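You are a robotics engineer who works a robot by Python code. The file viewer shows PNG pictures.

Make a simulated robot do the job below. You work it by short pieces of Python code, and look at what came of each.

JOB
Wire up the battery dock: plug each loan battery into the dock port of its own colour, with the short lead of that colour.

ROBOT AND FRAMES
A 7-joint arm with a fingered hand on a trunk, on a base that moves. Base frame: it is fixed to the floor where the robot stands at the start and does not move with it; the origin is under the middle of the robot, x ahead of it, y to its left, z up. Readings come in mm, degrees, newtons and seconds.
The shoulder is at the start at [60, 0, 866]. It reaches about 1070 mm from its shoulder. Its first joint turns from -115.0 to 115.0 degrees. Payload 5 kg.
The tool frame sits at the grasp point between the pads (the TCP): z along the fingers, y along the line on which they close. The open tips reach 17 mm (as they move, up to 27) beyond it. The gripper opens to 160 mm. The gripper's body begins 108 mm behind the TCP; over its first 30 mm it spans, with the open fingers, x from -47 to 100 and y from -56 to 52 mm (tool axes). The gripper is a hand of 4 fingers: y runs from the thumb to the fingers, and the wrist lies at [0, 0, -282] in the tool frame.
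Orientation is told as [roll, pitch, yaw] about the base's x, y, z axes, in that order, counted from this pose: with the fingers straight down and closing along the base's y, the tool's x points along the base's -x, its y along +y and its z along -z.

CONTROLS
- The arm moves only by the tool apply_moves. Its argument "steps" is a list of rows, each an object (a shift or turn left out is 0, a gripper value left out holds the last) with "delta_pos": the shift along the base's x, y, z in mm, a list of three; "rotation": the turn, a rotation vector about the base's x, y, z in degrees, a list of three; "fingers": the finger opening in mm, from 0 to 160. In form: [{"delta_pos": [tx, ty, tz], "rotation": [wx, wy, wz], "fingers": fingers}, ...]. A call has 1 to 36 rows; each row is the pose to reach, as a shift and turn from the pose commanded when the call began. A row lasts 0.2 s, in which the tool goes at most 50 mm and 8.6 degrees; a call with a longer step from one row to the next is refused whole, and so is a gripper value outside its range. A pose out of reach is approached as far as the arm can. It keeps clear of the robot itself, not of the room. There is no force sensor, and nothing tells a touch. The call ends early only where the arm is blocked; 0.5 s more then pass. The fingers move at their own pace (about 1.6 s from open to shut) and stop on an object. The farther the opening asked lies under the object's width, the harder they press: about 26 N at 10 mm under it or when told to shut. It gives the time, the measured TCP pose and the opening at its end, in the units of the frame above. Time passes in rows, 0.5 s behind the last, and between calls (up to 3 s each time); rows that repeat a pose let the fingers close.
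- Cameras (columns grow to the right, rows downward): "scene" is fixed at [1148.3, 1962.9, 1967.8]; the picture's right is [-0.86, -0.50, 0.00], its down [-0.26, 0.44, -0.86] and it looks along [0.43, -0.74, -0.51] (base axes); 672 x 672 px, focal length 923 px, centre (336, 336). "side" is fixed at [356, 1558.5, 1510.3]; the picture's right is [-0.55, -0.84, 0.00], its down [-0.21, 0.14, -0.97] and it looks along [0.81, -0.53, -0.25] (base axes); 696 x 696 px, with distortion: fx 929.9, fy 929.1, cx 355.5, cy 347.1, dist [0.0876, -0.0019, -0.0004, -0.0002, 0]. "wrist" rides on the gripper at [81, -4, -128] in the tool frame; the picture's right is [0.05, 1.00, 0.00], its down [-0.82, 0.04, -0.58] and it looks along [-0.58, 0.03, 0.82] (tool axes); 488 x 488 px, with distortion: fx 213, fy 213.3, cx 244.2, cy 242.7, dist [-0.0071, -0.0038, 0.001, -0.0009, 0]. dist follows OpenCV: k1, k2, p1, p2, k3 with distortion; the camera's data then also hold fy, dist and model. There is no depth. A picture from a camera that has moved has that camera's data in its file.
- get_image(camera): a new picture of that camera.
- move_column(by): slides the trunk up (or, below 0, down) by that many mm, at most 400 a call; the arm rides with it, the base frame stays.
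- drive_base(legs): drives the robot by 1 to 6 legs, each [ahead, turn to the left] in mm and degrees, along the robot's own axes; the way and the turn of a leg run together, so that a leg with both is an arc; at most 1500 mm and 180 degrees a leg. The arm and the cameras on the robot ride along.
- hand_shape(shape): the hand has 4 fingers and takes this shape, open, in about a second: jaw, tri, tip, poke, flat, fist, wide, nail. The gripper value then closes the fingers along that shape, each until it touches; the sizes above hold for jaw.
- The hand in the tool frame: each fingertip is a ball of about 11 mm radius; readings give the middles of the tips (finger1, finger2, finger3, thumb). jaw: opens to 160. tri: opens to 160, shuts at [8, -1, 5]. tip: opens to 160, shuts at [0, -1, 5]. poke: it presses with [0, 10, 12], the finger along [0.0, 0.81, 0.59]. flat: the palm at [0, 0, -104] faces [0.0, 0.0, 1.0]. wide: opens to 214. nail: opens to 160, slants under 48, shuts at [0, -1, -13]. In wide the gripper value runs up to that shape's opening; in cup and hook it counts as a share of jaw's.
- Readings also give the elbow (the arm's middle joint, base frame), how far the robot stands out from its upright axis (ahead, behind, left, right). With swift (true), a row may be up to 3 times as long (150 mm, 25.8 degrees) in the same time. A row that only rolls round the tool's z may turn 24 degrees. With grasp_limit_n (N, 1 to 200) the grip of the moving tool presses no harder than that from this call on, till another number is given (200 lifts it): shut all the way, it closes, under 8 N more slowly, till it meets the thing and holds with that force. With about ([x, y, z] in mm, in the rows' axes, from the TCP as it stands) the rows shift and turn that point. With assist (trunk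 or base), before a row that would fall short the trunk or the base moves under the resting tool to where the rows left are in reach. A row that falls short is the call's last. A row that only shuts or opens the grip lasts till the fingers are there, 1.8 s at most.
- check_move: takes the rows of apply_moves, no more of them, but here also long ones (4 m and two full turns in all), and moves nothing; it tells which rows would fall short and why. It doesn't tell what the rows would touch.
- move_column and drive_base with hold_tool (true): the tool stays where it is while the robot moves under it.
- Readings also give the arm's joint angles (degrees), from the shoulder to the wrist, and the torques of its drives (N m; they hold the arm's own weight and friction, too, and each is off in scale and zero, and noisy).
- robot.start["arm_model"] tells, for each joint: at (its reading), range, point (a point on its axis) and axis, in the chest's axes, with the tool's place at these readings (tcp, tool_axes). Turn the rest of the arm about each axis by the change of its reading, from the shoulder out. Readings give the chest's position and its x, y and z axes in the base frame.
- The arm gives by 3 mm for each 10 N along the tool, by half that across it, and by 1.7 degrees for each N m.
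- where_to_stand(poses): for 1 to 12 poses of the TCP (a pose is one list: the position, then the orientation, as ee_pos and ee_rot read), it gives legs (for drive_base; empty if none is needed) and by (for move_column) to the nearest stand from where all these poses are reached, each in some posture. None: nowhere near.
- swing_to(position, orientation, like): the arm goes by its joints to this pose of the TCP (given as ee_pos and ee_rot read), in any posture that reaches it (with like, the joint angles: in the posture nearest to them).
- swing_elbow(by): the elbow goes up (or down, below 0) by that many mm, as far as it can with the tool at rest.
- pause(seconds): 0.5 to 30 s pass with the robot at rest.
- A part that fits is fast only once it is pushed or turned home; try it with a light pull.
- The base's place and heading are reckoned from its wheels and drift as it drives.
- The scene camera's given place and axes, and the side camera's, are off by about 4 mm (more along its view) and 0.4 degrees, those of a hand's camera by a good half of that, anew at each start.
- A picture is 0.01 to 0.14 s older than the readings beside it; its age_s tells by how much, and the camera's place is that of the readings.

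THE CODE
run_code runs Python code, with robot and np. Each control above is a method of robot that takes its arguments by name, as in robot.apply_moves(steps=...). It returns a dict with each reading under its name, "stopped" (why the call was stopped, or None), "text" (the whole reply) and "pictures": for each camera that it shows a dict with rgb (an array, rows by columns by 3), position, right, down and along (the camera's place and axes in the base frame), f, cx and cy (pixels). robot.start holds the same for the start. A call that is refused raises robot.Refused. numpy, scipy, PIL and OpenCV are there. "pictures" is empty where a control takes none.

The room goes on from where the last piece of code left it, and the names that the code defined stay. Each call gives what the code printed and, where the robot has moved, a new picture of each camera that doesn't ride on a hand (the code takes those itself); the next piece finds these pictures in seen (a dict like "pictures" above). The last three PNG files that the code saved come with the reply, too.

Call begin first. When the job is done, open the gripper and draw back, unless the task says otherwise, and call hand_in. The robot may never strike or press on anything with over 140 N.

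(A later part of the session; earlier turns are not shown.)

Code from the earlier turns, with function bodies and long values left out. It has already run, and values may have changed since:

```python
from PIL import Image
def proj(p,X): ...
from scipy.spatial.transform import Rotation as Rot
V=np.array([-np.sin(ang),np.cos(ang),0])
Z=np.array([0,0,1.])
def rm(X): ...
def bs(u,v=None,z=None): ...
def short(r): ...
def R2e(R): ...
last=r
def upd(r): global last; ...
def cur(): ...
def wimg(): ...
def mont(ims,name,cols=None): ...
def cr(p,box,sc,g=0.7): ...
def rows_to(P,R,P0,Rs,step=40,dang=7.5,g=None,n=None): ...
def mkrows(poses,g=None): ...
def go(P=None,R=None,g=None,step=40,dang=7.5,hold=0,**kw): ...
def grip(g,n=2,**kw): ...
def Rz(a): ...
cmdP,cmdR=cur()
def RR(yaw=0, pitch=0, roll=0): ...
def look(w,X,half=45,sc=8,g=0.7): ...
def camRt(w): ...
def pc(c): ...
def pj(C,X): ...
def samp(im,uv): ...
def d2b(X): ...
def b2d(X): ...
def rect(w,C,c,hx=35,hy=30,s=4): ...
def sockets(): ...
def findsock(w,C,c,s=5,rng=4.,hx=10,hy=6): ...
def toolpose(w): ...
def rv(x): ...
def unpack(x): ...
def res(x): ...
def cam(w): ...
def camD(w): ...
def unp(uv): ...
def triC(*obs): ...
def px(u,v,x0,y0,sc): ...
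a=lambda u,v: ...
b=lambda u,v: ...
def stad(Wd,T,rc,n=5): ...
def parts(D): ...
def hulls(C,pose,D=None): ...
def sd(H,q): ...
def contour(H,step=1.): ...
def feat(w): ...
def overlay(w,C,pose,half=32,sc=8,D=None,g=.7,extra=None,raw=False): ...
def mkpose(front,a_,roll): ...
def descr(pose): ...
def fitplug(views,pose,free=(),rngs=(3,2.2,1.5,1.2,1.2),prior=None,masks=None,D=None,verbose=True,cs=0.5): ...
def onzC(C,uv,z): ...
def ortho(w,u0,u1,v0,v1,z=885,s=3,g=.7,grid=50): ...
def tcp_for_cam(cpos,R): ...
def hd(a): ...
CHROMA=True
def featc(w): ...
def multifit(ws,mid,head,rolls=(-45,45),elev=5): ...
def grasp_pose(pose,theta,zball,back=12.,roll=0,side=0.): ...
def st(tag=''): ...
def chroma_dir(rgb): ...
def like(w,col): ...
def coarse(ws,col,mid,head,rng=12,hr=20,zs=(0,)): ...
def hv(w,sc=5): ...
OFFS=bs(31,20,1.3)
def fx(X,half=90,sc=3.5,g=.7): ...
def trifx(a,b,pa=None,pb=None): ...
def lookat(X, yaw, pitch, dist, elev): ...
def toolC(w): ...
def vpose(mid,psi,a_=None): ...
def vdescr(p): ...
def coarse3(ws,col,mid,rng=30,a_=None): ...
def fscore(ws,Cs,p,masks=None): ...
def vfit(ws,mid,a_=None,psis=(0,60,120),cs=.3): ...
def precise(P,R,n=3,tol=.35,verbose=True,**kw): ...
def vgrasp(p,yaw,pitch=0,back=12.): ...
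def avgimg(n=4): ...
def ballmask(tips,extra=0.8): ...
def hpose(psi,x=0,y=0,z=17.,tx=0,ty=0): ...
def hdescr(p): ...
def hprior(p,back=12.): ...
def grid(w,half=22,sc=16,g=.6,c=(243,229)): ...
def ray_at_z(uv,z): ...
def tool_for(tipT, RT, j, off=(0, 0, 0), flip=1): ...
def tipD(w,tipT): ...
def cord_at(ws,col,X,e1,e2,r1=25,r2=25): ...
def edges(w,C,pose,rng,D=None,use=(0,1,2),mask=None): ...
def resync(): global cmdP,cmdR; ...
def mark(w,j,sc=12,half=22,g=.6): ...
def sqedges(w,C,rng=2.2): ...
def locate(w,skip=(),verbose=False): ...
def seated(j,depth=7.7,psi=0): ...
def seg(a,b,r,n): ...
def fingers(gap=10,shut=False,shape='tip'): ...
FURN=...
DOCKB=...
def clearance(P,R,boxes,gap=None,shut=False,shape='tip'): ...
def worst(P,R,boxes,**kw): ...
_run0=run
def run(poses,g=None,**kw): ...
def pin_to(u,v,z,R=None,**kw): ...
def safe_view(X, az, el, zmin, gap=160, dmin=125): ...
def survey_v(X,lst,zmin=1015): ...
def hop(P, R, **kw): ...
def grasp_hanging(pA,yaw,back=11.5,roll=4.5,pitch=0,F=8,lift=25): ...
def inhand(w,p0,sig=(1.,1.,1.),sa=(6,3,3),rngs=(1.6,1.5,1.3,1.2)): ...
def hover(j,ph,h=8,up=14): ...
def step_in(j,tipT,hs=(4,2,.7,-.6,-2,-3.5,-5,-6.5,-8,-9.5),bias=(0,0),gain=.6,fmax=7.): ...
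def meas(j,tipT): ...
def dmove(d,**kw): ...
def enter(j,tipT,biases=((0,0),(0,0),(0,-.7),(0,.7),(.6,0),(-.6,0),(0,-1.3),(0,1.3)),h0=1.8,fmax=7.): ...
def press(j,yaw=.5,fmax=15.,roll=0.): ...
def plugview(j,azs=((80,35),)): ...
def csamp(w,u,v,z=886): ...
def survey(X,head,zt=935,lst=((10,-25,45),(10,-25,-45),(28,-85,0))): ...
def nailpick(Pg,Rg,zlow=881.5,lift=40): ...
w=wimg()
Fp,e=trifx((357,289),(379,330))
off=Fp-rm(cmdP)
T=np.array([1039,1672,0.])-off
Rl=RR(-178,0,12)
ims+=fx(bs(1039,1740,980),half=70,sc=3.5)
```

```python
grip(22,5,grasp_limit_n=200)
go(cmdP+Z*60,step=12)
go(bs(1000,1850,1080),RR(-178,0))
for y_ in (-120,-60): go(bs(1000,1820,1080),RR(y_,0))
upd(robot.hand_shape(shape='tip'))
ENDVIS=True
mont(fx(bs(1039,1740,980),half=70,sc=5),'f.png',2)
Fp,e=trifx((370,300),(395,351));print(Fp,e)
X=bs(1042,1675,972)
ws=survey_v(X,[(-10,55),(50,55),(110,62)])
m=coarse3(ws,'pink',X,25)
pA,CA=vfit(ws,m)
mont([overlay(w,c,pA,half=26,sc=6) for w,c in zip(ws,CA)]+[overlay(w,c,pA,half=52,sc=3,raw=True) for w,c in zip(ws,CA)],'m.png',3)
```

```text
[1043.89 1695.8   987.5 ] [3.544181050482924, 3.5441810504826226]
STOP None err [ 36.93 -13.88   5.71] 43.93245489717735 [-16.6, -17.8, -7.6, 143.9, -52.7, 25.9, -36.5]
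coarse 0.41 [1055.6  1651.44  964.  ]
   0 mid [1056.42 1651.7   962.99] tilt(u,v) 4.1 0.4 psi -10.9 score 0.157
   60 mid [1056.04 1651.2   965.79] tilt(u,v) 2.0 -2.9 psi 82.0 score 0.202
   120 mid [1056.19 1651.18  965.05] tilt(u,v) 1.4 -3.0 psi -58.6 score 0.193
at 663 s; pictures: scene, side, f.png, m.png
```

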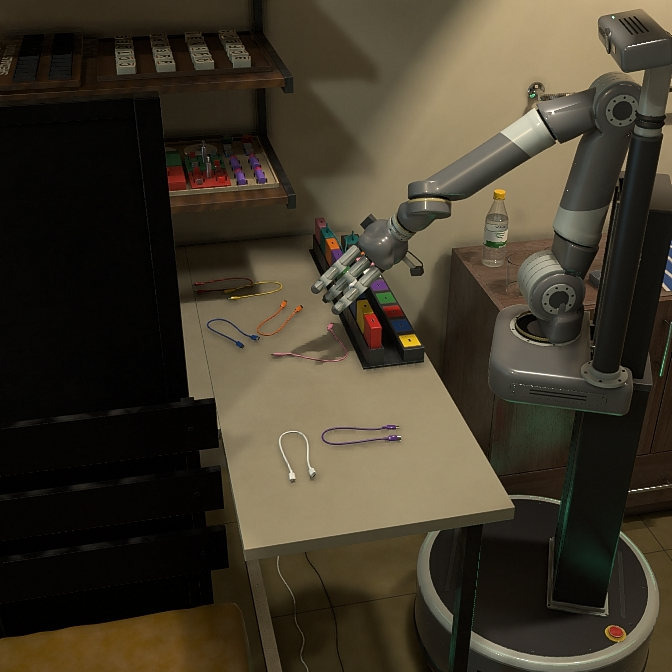

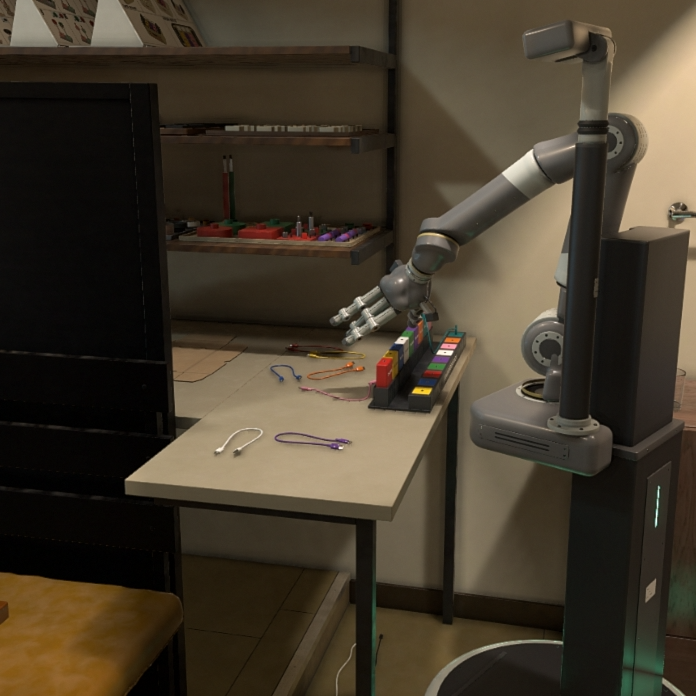

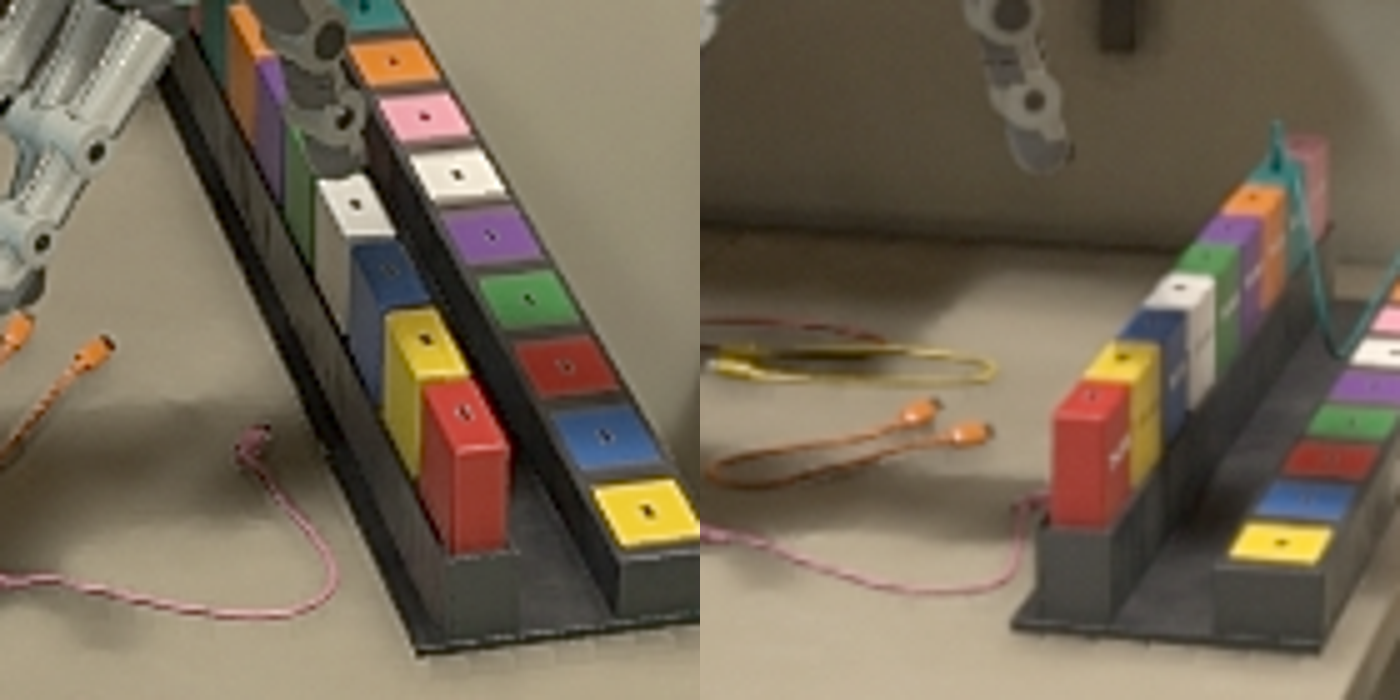

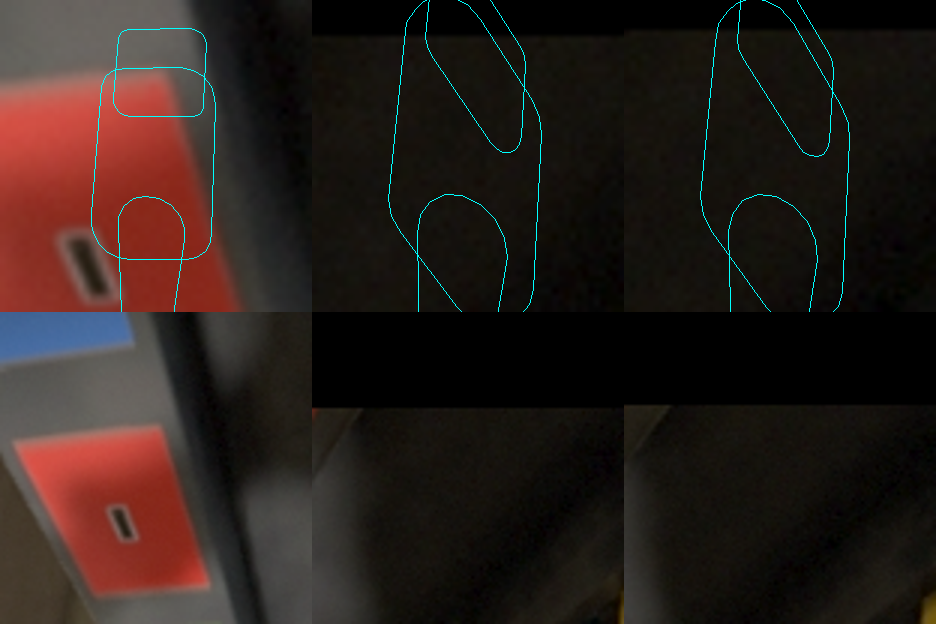

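```python
cmdP,cmdR=cur();resync()
_run1=_run0
def run(poses,g=None,**kw):
    global cmdP,cmdR
    for P,R in poses:
        k,d,s_=worst(P,R,FURN,gap=max(g or 0,last['finger_gap']))
        if d<8: raise RuntimeError(f'too close to {k} {d} {s_} at {rm(P)}')
    r=_run0(poses,g,**kw)
    P,R=cur()
    if np.linalg.norm(P-cmdP)>9 or np.degrees(Rot.from_matrix(R@cmdR.T).magnitude())>3.5:
        cmdP,cmdR=P,R;raise RuntimeError('fell short')
    return r
r=robot.check_move(steps=mkrows([(bs(1030,1850,1050),RR(0,0))]));print({k:v for k,v in r.items() if k not in('pictures',)})
go(cmdP+Z*40);go(bs(1030,1880,1040),RR(0,0),hold=1);short(last)
w=wimg();locate(w);Image.fromarray(ortho(w,900,1250,1720,2020,s=3)).save('o.png')
```

```text
{'stopped': None, 'text': 'every row is in reach\nfingertips at the last pose, as now bent (base frame): [[1950.0, 576.0, 1065.0], [1996.0, 571.0, 1044.0], [1995.0, 615.0, 1063.0], [2121.0, 437.0, 1046.0]]', 'every row is in reach': '', 'fingertips at the last pose, as now bent (base frame)': [[1950.0, 576.0, 1065.0], [1996.0, 571.0, 1044.0], [1995.0, 615.0, 1063.0], [2121.0, 437.0, 1046.0]]}
STOP None err [  0.49  -0.28 -39.87] 0.19873054601761522 [-16.6, -17.8, -7.6, 143.9, -52.7, 25.9, -36.5]
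Traceback (most recent call last):
  File "code104", line 14, in <module>
    go(cmdP+Z*40);go(bs(1030,1880,1040),RR(0,0),hold=1);short(last)
    ~~^^^^^^^^^^^
  File "code6", line 34, in go
    return run(ps+[ps[-1]]*hold,g,**kw)
  File "code104", line 11, in run
    cmdP,cmdR=P,R;raise RuntimeError('fell short')
                  ^^^^^^^^^^^^^^^^^^^^^^^^^^^^^^^^
RuntimeError: fell short
at 664 s; pictures: scene, side
```

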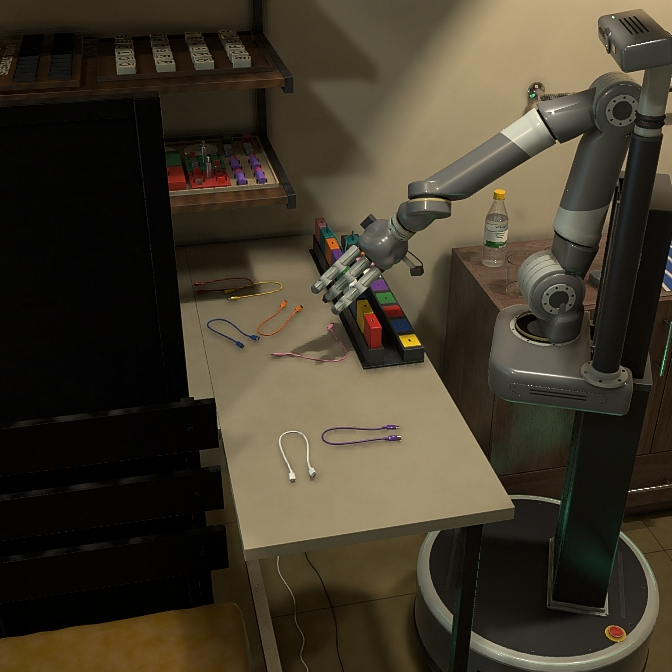

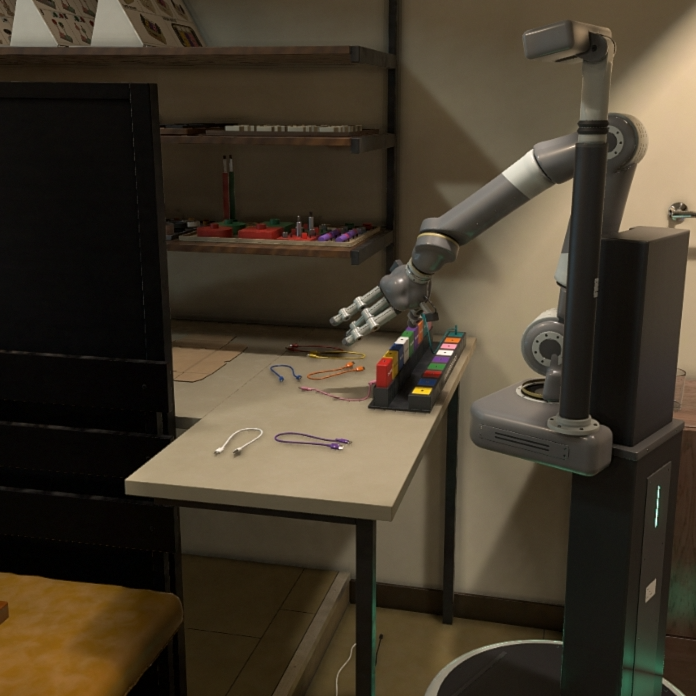

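```python
resync();print(rm(cmdP),R2e(cmdR))
def reach(ps):
    t=robot.check_move(steps=mkrows(ps))['text'];return t.startswith('every row'),t
ps=rows_to(cmdP+V*60+Z*15,cmdR,cmdP,cmdR,step=20);ps+=rows_to(bs(1030,1880,1050),RR(0,0),*ps[-1])
print(reach(ps),min(worst(a,b,DOCKB,gap=160)[1] for a,b in ps))
if reach(ps)[0] and min(worst(a,b,DOCKB,gap=160)[1] for a,b in ps)>10:
    run(ps+[ps[-1]]);short(last)
    w=wimg();locate(w);Image.fromarray(ortho(w,900,1250,1720,2020,s=3)).save('o.png')
```

```text
[1085.41 1734.99 1027.48] [  0.   -39.68   4.86]
(True, 'every row is in reach\nfingertips at the last pose, as now bent (base frame): [[1972.0, 597.0, 1066.0], [2018.0, 591.0, 1045.0], [2017.0, 636.0, 1064.0], [2143.0, 458.0, 1047.0]]') 34.6
{'stopped': None, 'clock': 666.6, 'ee_pos': [2079.8, 526.6, 1049.1], 'ee_rot': [0.0, 0.1, 42.9], 'finger_gap': 159.7, 'joint angles': [-21.6, 20.0, -13.4, 88.4, -20.2, 85.8, -132.4], 'robot x, y, heading': [1536.9, 239.5, 18.1], 'elbow': [1730.5, 360.9, 1412.6], 'chest position': [1539.3, 239.1, 1064.0]}
at 667 s; pictures: scene, side, o.png
```

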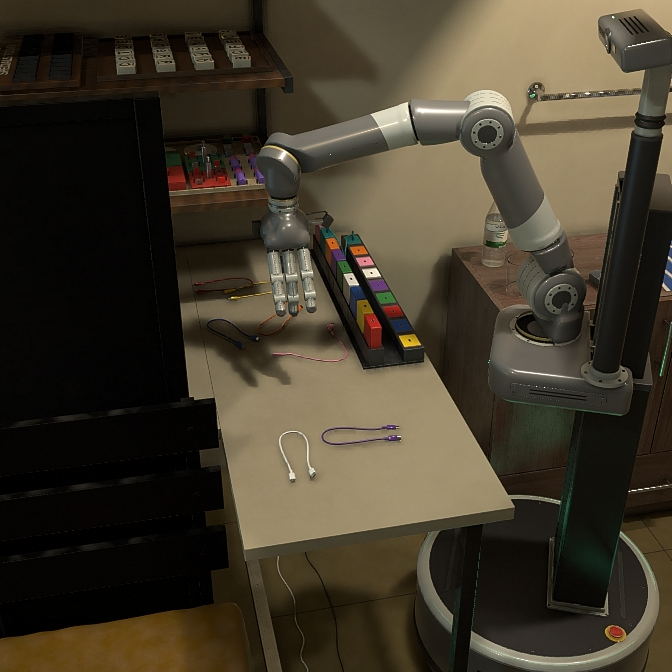

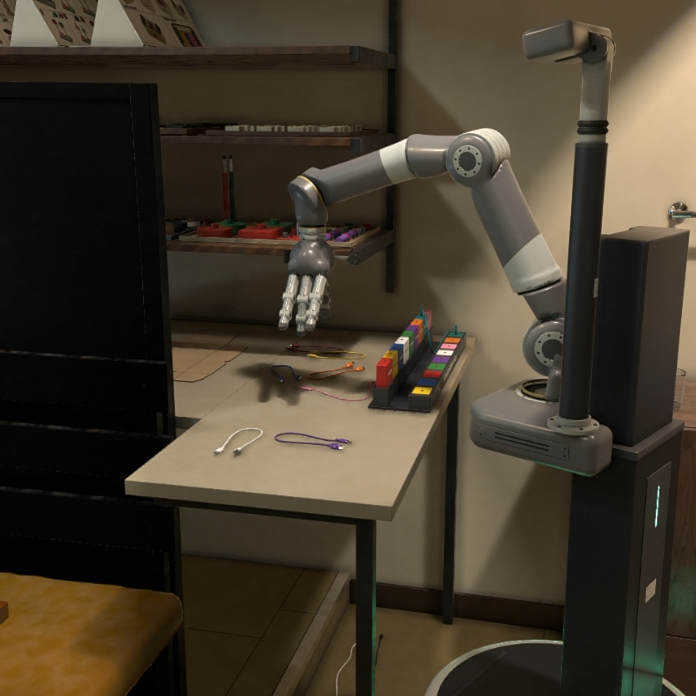

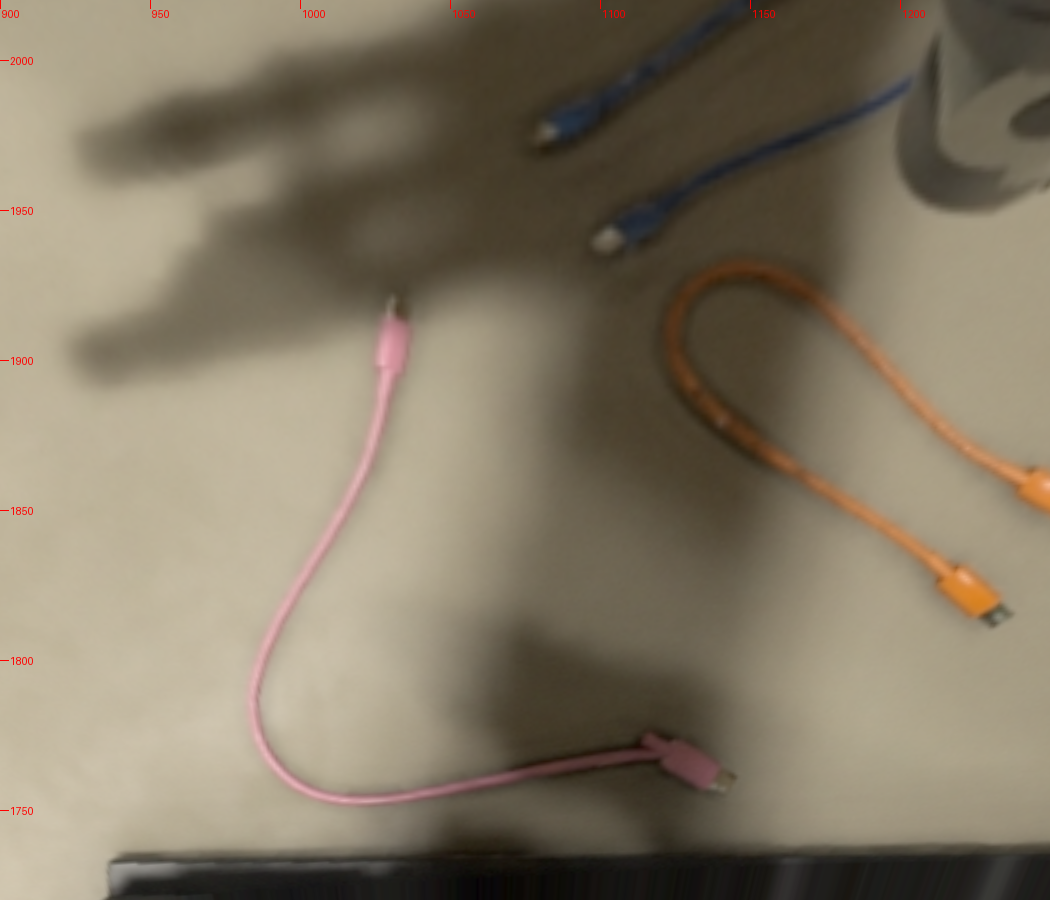

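```python
def deskfit(col,u,v,head,tipside=False,lst=((10,-25,45),(10,-25,-45),(28,-85,0)),zt=935):
    global ENDVIS,CHROMA
    ENDVIS=False;CHROMA=col!='white'
    X=bs(u,v,886);ws=survey(X,head+180*tipside,zt=zt,lst=lst)
    m,h=coarse(ws,col,X,head);p,C=multifit(ws,m,h,rolls=(40,-40))
    mont([overlay(w,c,p,half=26,sc=5) for w,c in zip(ws,C)],'fit.png')
    return p
upd(robot.hand_shape(shape='nail'))
p=deskfit('pink',1031,1905,87)
Pg,Rg=grasp_pose(p,0,893.,back=10);print(rm(Pg),R2e(Rg),worst(Pg,Rg,FURN,gap=20))
assert np.linalg.norm(rm(Pg)[:2]-[1031,1903])<5
mont(nailpick(Pg,Rg),'m.png',4)
```

```text
coarse 0.94 [1031. 1905.  886.] 77.0
   40 mid [1030.05 1905.43  884.52] head(room) 79.7 elev 0.5 roll 28.8 score 1.256
   -40 mid [1030.07 1905.45  884.49] head(room) 79.7 elev 0.4 roll 28.5 score 1.252
[1029.63 1903.1   898.  ] [ 0.   0.  32.6] ('shelf1', 140.4, [0, 0, -262])
above err [1.34 0.81 0.4 ] rot [ 0.1  0.2 -0.2] gap 19.4 tips [[-0.2, 20.5, -13.3], [0.0, -23.3, -13.6]] idle -13.9 -13.2 tq [0.86, -25.02, -0.37, -7.21, 0.0, 0.0, 0.15]
down err [1.33 1.1  0.3 ] rot [ 0.1  0.2 -0.2] gap 19.4 tips [[-0.2, 20.5, -13.3], [0.0, -23.3, -13.6]] idle -13.9 -13.2 tq [0.91, -24.5, -0.34, -7.31, -0.01, 0.02, 0.18]
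shut err [-0.73  1.51  1.2 ] rot [-0.6  0.3 -0.1] gap 1.0 tips [[0.0, 10.3, -11.7], [0.1, -16.7, -13.6]] idle -3.8 -4.5 tq [2.23, -22.92, -1.17, -6.36, -1.08, -0.32, 0.02]
up err [-0.96  1.86  0.5 ] rot [ 0.1  0.1 -0.1] gap 1.0 tips [[0.0, 10.3, -11.7], [0.1, -16.7, -13.6]] idle 2.2 0.6 tq [1.1, -24.68, -0.61, -7.31, -0.26, 0.21, 0.05]
at 681 s; pictures: scene, side, fit.png, m.png
```

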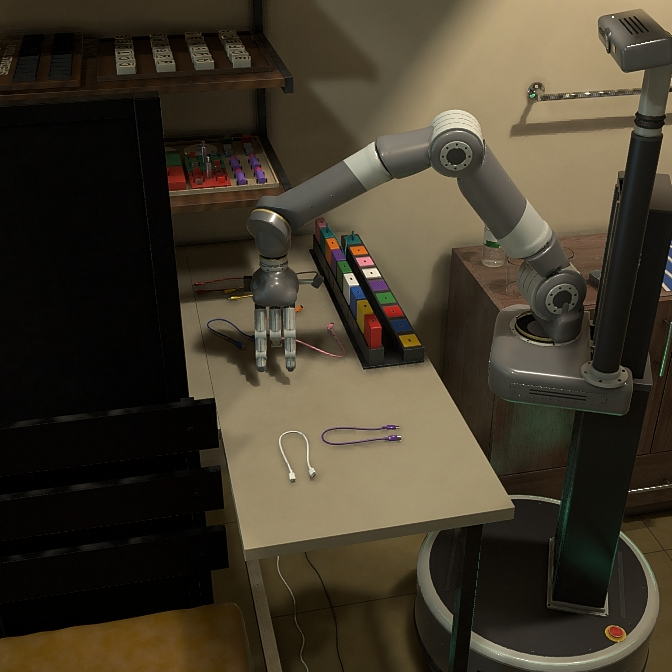

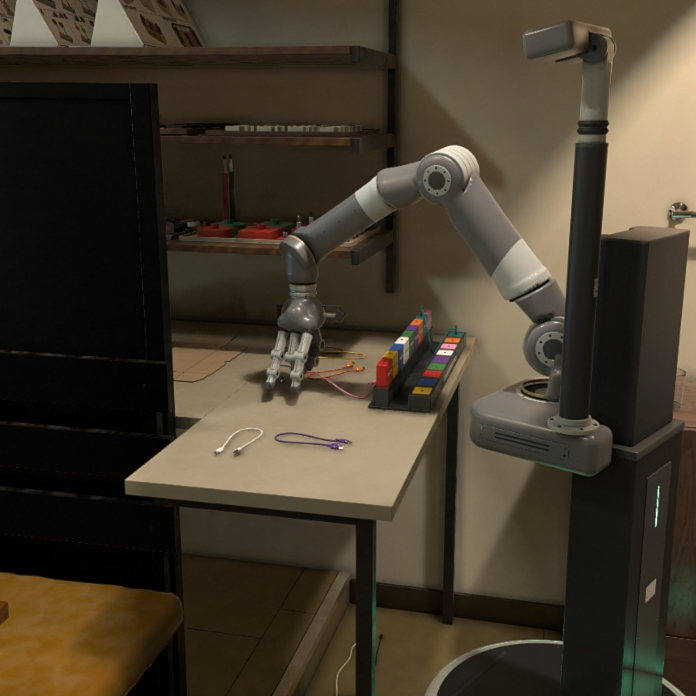

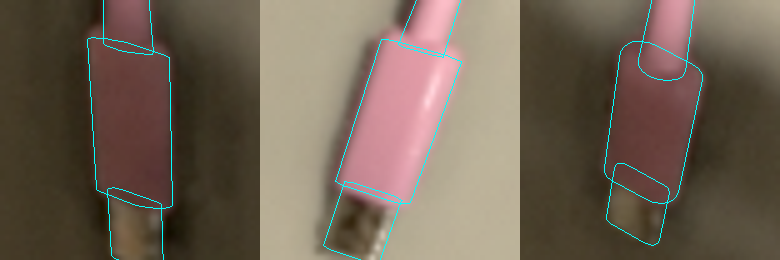

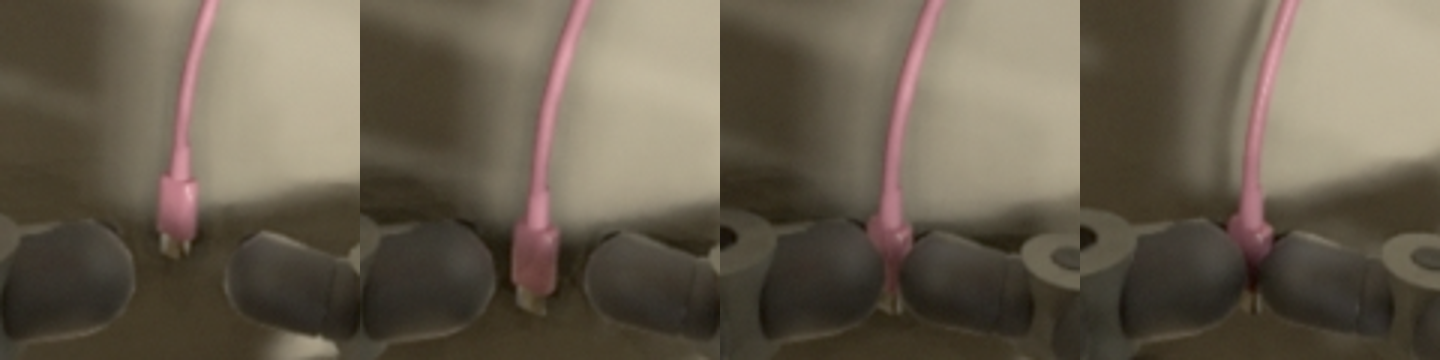

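```python
go(bs(1035,1860,1050),step=10)
go(bs(1030,1830,1200),step=14)
go(bs(1000,1830,1275),RR(0,0),step=14,hold=5);st()
def pjf(p,X):
    sh=X.shape[:-1];return np.array(proj(p,(X+OFFS).reshape(-1,3))).reshape(*sh,2)
w=wimg();mont([cr(w,(94,30,394,330),2.1)]+fx(bs(1000,1780,1100),half=140,sc=2.25),'m.png',3)
```

```text
err [-0.62 -0.48 -0.2 ] rot [ 0.2  0.1 -0.1] gap 0.6 tips [[0.1, 10.0, -11.5], [0.1, -15.1, -13.2]] idle 2.3 0.6 tq [0.73, -19.2, 0.32, -8.02, -0.14, 0.1, 0.1]
at 689 s; pictures: scene, side, m.png
```

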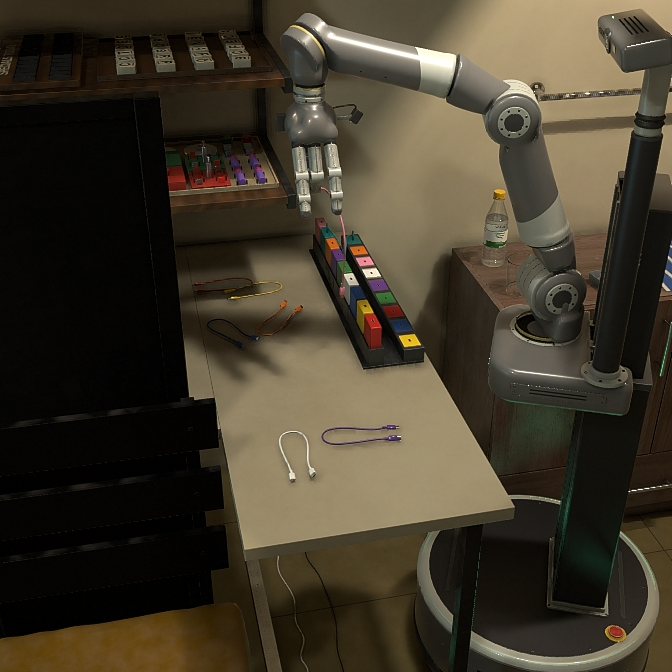

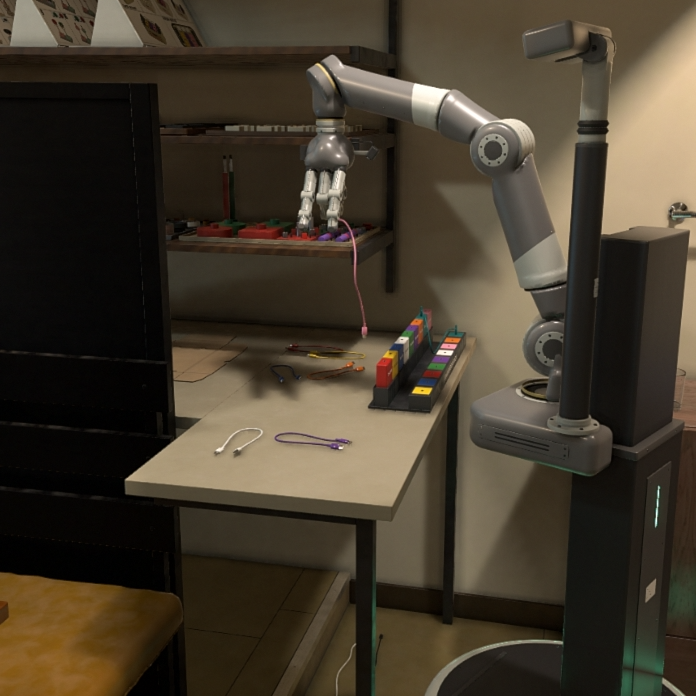

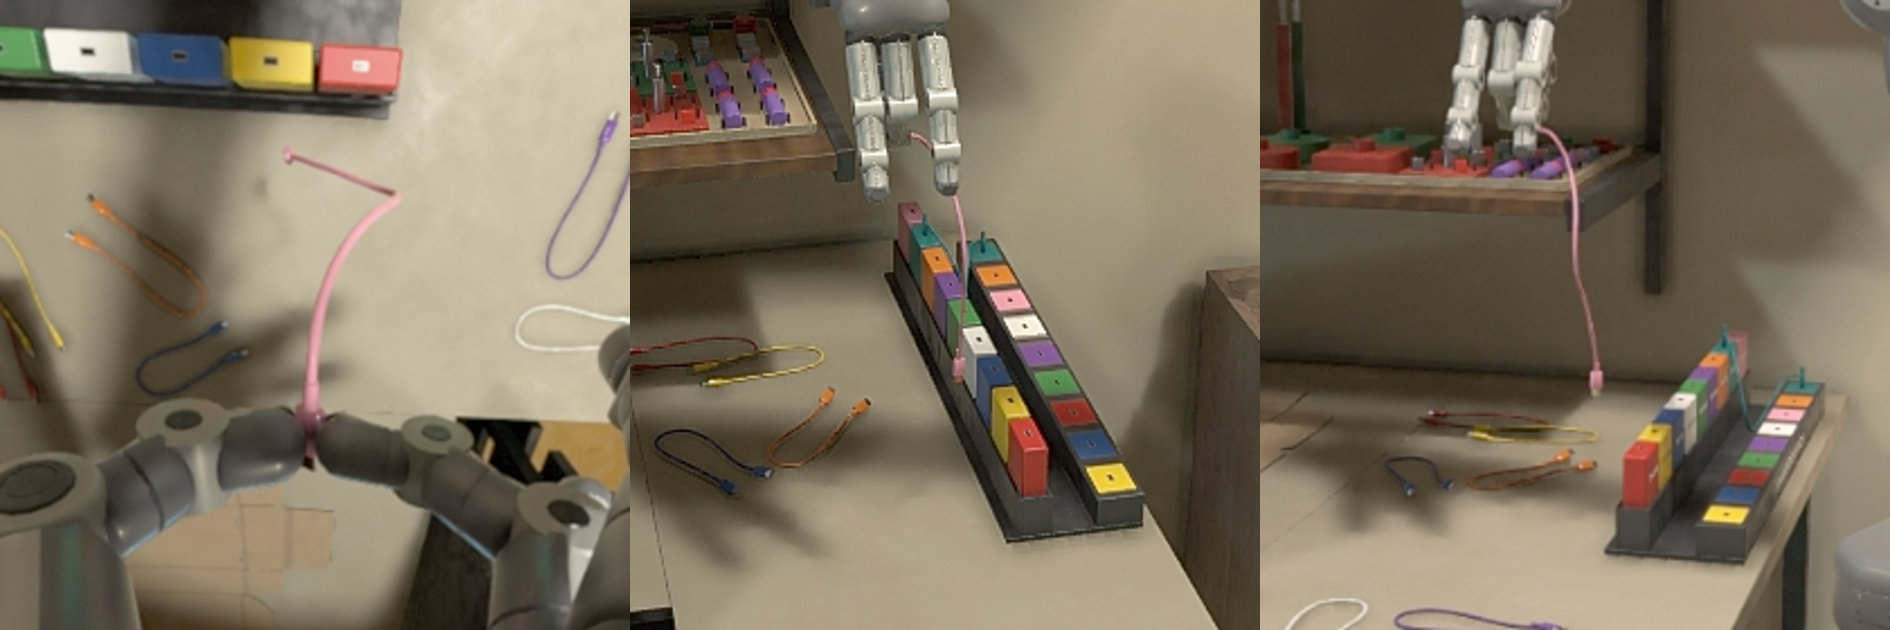

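```python
Fp,e=trifx((341.5,290),(364,330));off=Fp-rm(cmdP);print(Fp,e,off, rm(onzC(cam(w),(231.6,103.8),Fp[2])))
def drape(off,uh,yaw=0,vend=1886,relax=14,roll=8,du=0):
    T=np.array([uh,1672,0.])-off;ims=[]
    go(bs(T[0],T[1],1275),RR(yaw,0),step=12,hold=3)
    go(bs(T[0],T[1],1205),step=10,hold=2)
    go(bs(T[0]+3,1790,1175),step=10)
    ul=T[0]+6+du
    go(bs(ul,1845,1090),RR(yaw,0,roll),step=12)
    go(bs(ul,1872,1000),step=12,hold=1);ims+=fx(bs(uh,1740,970),half=70,sc=3.5)
    go(bs(ul,vend-4,930),step=10);go(bs(ul,vend,893),step=8,hold=1);go(bs(ul,vend-relax,891),step=5,hold=2);st();ims+=fx(bs(uh,1740,970),half=70,sc=3.5)
    return ims
mont(drape(off,980),'m.png',4)
w=wimg();locate(w);Image.fromarray(cr(w,(144,0,344,250),3)).save('w.png')
```

```text
[1023.21 1763.92 1034.12] [0.5596277293058292, 0.5596277293058921] [  23.21  -66.08 -240.88] [1021.02 1761.3  1034.12]
 err [-0.4  1.3  0.3] rot [ 0.2   0.13 -0.18] gap 0.6 tips [[-0.1, 10.0, -11.8], [0.1, -15.1, -13.2]] idle 2.3 0.6 tq [0.33, -22.56, -0.17, -7.07, -0.01, 0.4, 0.15]
at 706 s; pictures: scene, side, m.png, w.png
```

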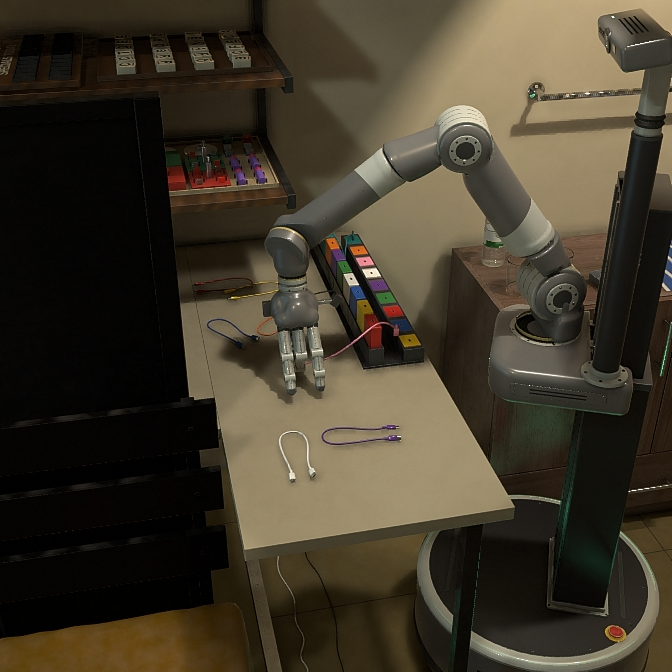

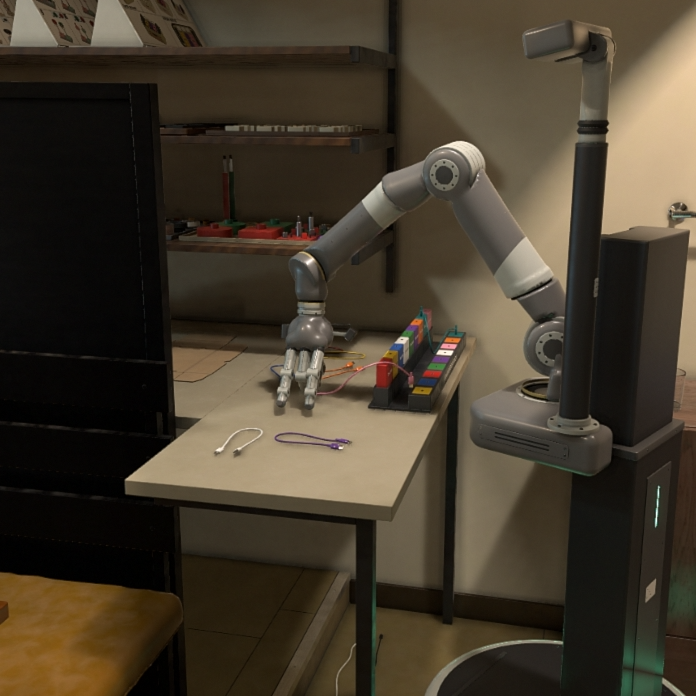

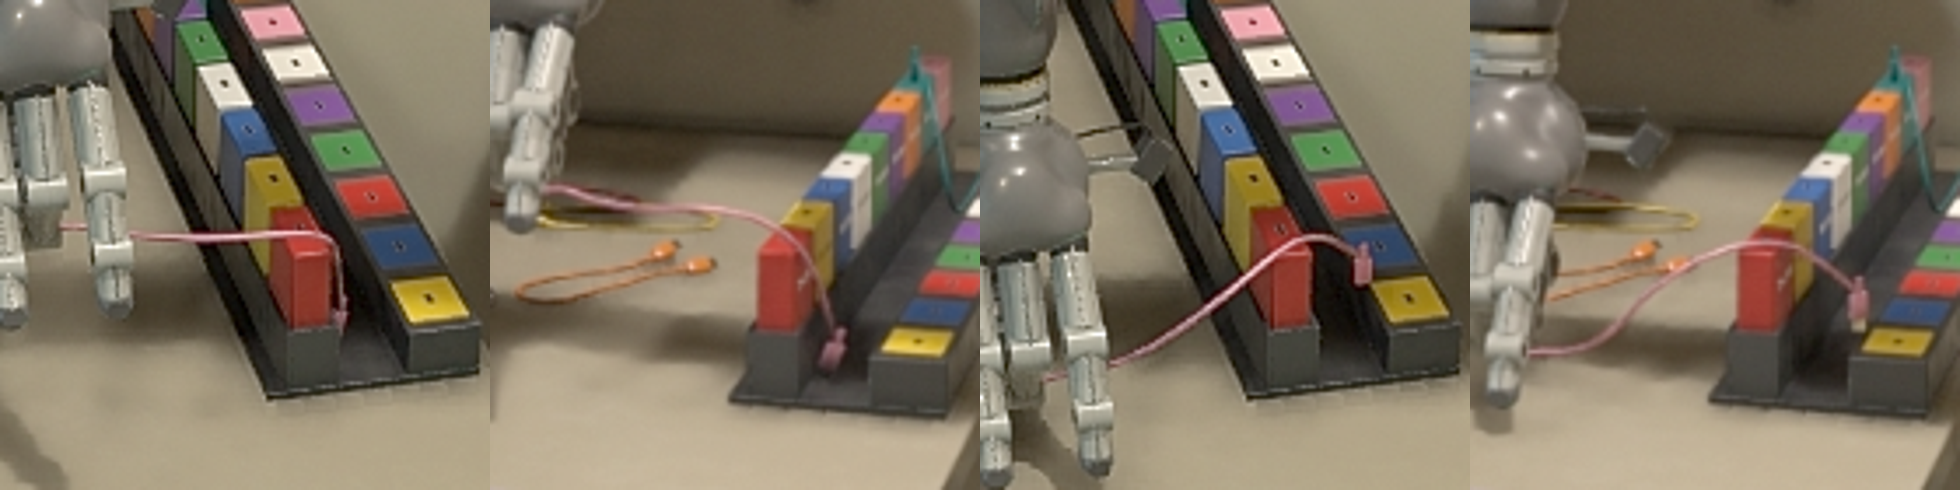

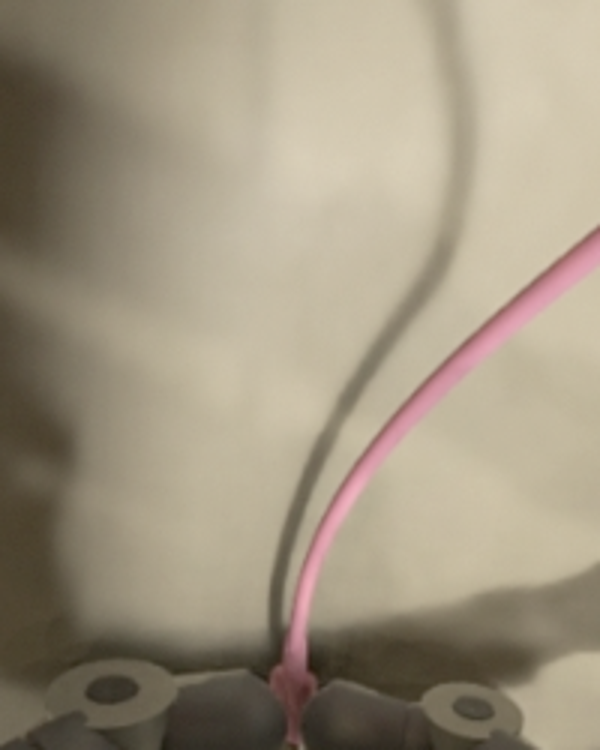

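```python
grip(22,5,grasp_limit_n=200)
go(cmdP+Z*60,step=12,hold=1)
go(bs(980,1830,1060),RR(0,0));upd(robot.hand_shape(shape='tip'))
go(bs(980,1740,1060),RR(0,0),hold=1)
w=wimg();locate(w)
mont(fx(bs(980,1700,960),half=60,sc=5)+[cr(w,(144,20,344,220),3)],'f.png',3)
```

```text
at 713 s; pictures: scene, side, f.png
```

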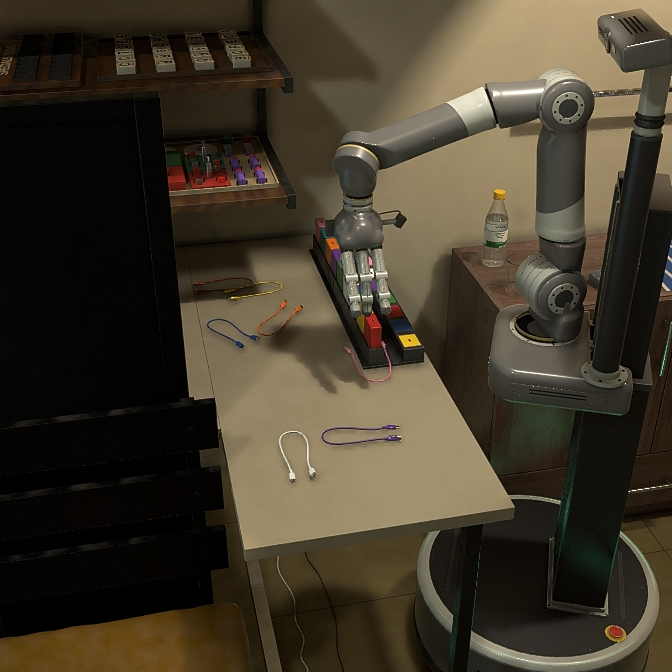

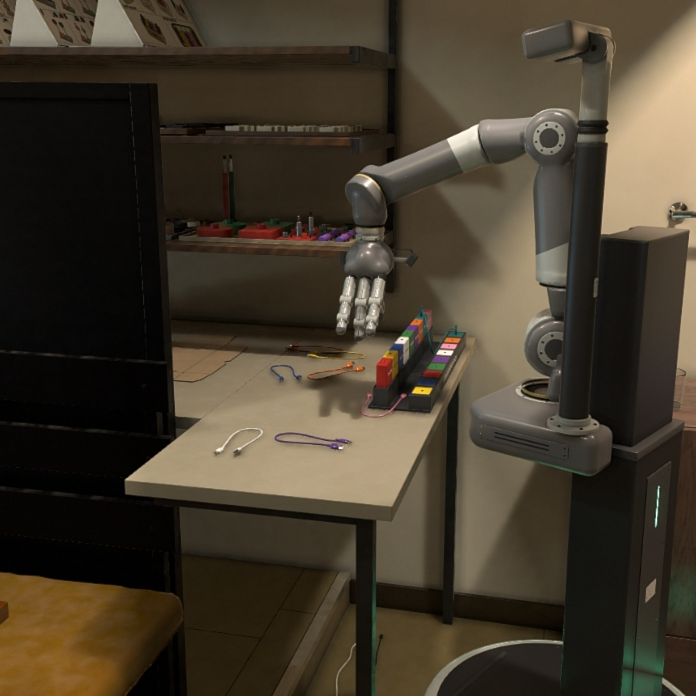

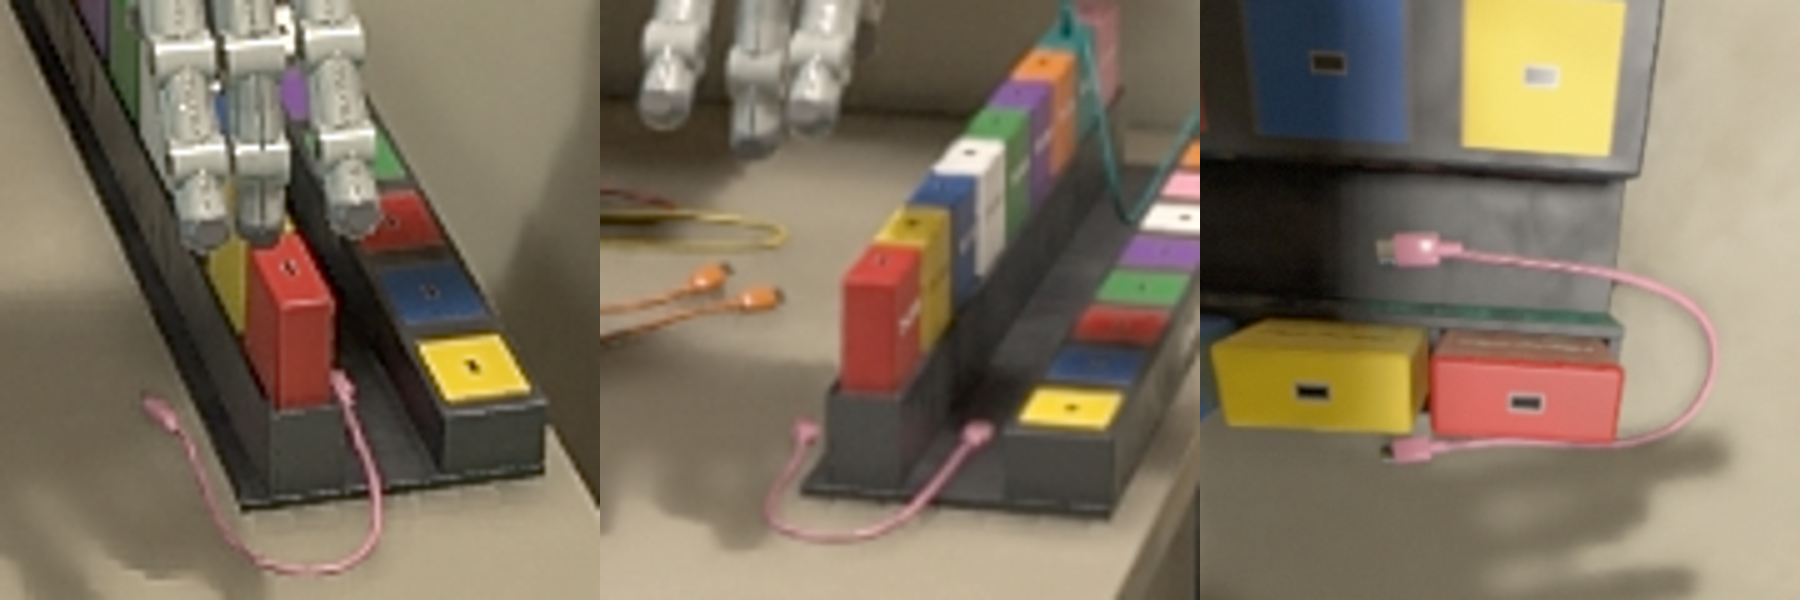

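```python
go(bs(930,1790,1010),RR(0,0),hold=1);w=wimg();locate(w)
go(bs(860,1760,990),RR(0,0),hold=1);w2=wimg();locate(w2)
mont([ortho(x,840,1080,1620,1820,z=885,s=3.6,grid=20) for x in (w,w2)],'o.png')
```

```text
at 715 s; pictures: scene, side, o.png
```

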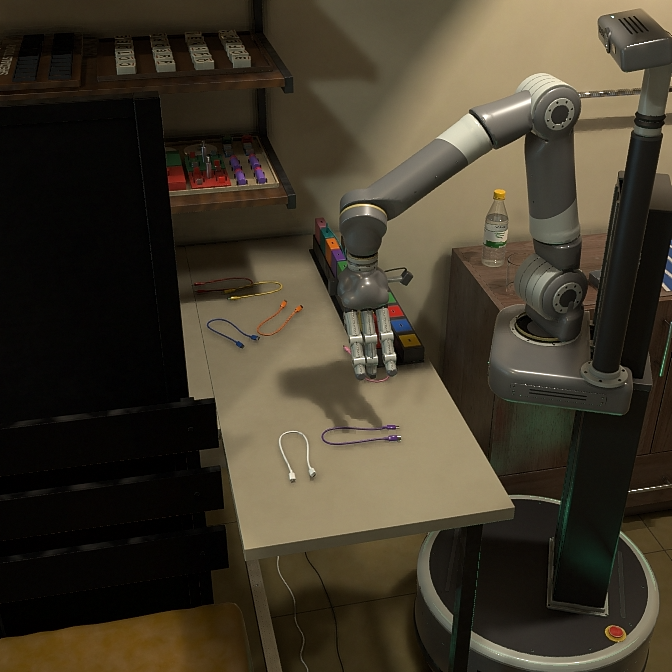

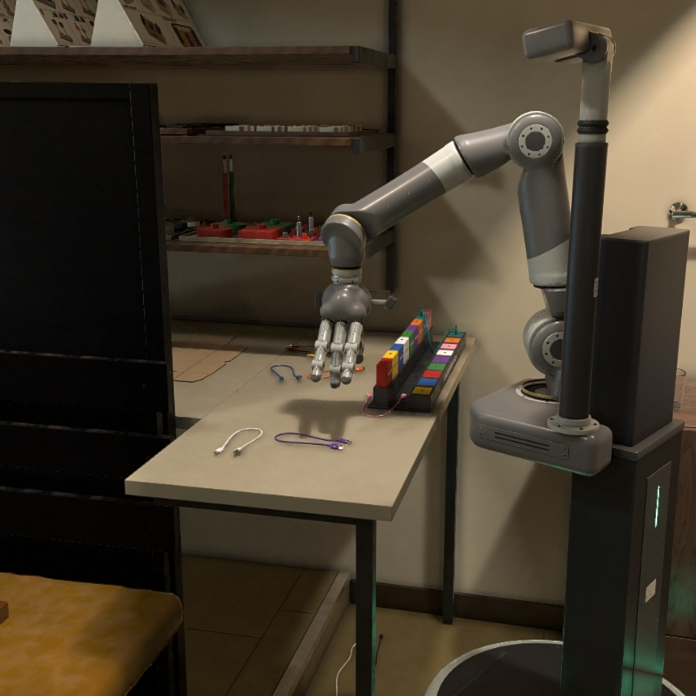

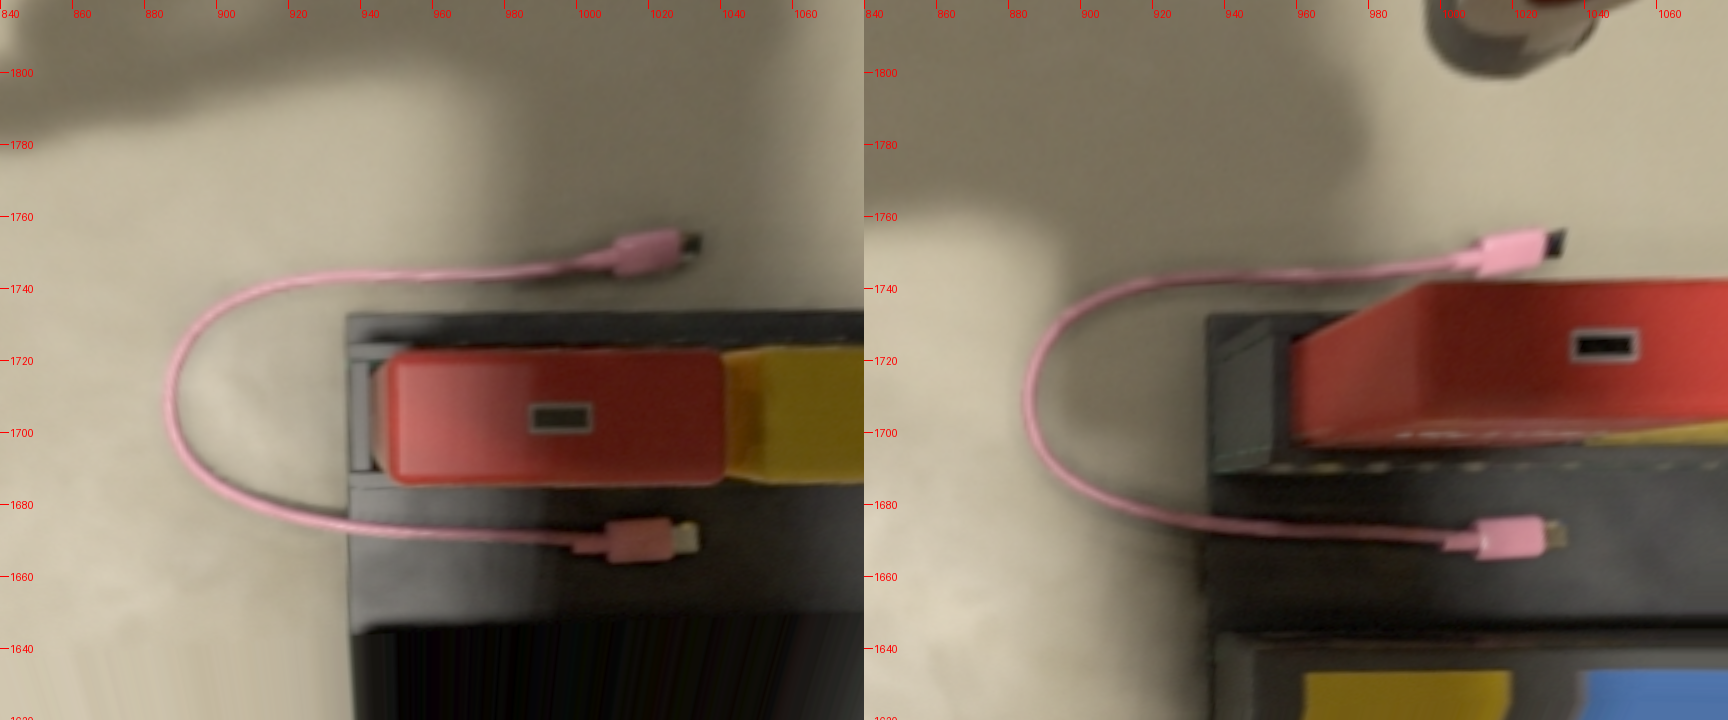

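```python
DOCKB['holder']=((937,1690,883),(1538,1727,922))
upd(robot.hand_shape(shape='nail'))
Rg=RR(-70,0,2);Pg=bs(907,1738,882)
print(clearance(Pg,Rg,DOCKB,gap=16,shape='nail'),clearance(Pg,Rg,DOCKB,gap=2,shut=True,shape='nail'))
go(bs(890,1750,1030),Rg,g=16);grip(16,6)
go(Pg+Z*60,step=15);go(Pg+Z*15,step=10,hold=1);w0=wimg();locate(w0);print(rm(toolC(w0)[0]))
go(Pg-Z*1.,step=4,hold=1);st('down');w1=wimg()
grip(0,4,grasp_limit_n=5);st('shut');w2=wimg()
go(cmdP+Z*12,step=4,hold=1);st('up');w3=wimg()
mont([cr(w,(184,150,304,270),3) for w in (w0,w1,w2,w3)],'m.png',4)
```

```text
{'bats': (-6.7, [-20, -26, -125]), 'bar': (15.5, [0, -62, -47]), 'desk': (-4.2, [0, -26, -2]), 'desk2': (181.5, [-30, 124, -14]), 'holder': (-0.7, [0, -51, -30])} {'bats': (-6.7, [-20, -26, -125]), 'bar': (16.3, [0, -61, -47]), 'desk': (-12.5, [-30, 100, 4]), 'desk2': (181.5, [-30, 124, -14]), 'holder': (0.6, [0, -47, -30])}
[ 905.87 1738.52  897.91]
down err [-1.29  0.55  1.1 ] rot [ 0.4  -0.11  0.3 ] gap 16.9 tips [[0.1, 19.0, -12.1], [-0.4, -22.2, -14.1]] idle -14.6 -11.8 tq [2.12, -15.83, -0.73, -6.16, -1.18, -1.02, -0.13]
shut err [-0.48 -0.34  1.6 ] rot [-0.1  -0.02  0.5 ] gap 0.0 tips [[0.1, 7.0, -9.5], [0.3, -10.3, -12.0]] idle -14.6 -13.3 tq [1.5, -14.96, -0.31, -7.0, -1.02, -1.02, -0.2]
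up err [-0.74 -0.91  0.  ] rot [ 0.1  -0.01  0.2 ] gap 0.0 tips [[-0.1, 7.4, -11.4], [0.1, -10.7, -12.6]] idle 2.3 1.7 tq [1.94, -15.22, -0.74, -7.1, -1.47, -0.62, -0.11]
at 727 s; pictures: scene, side, m.png
```

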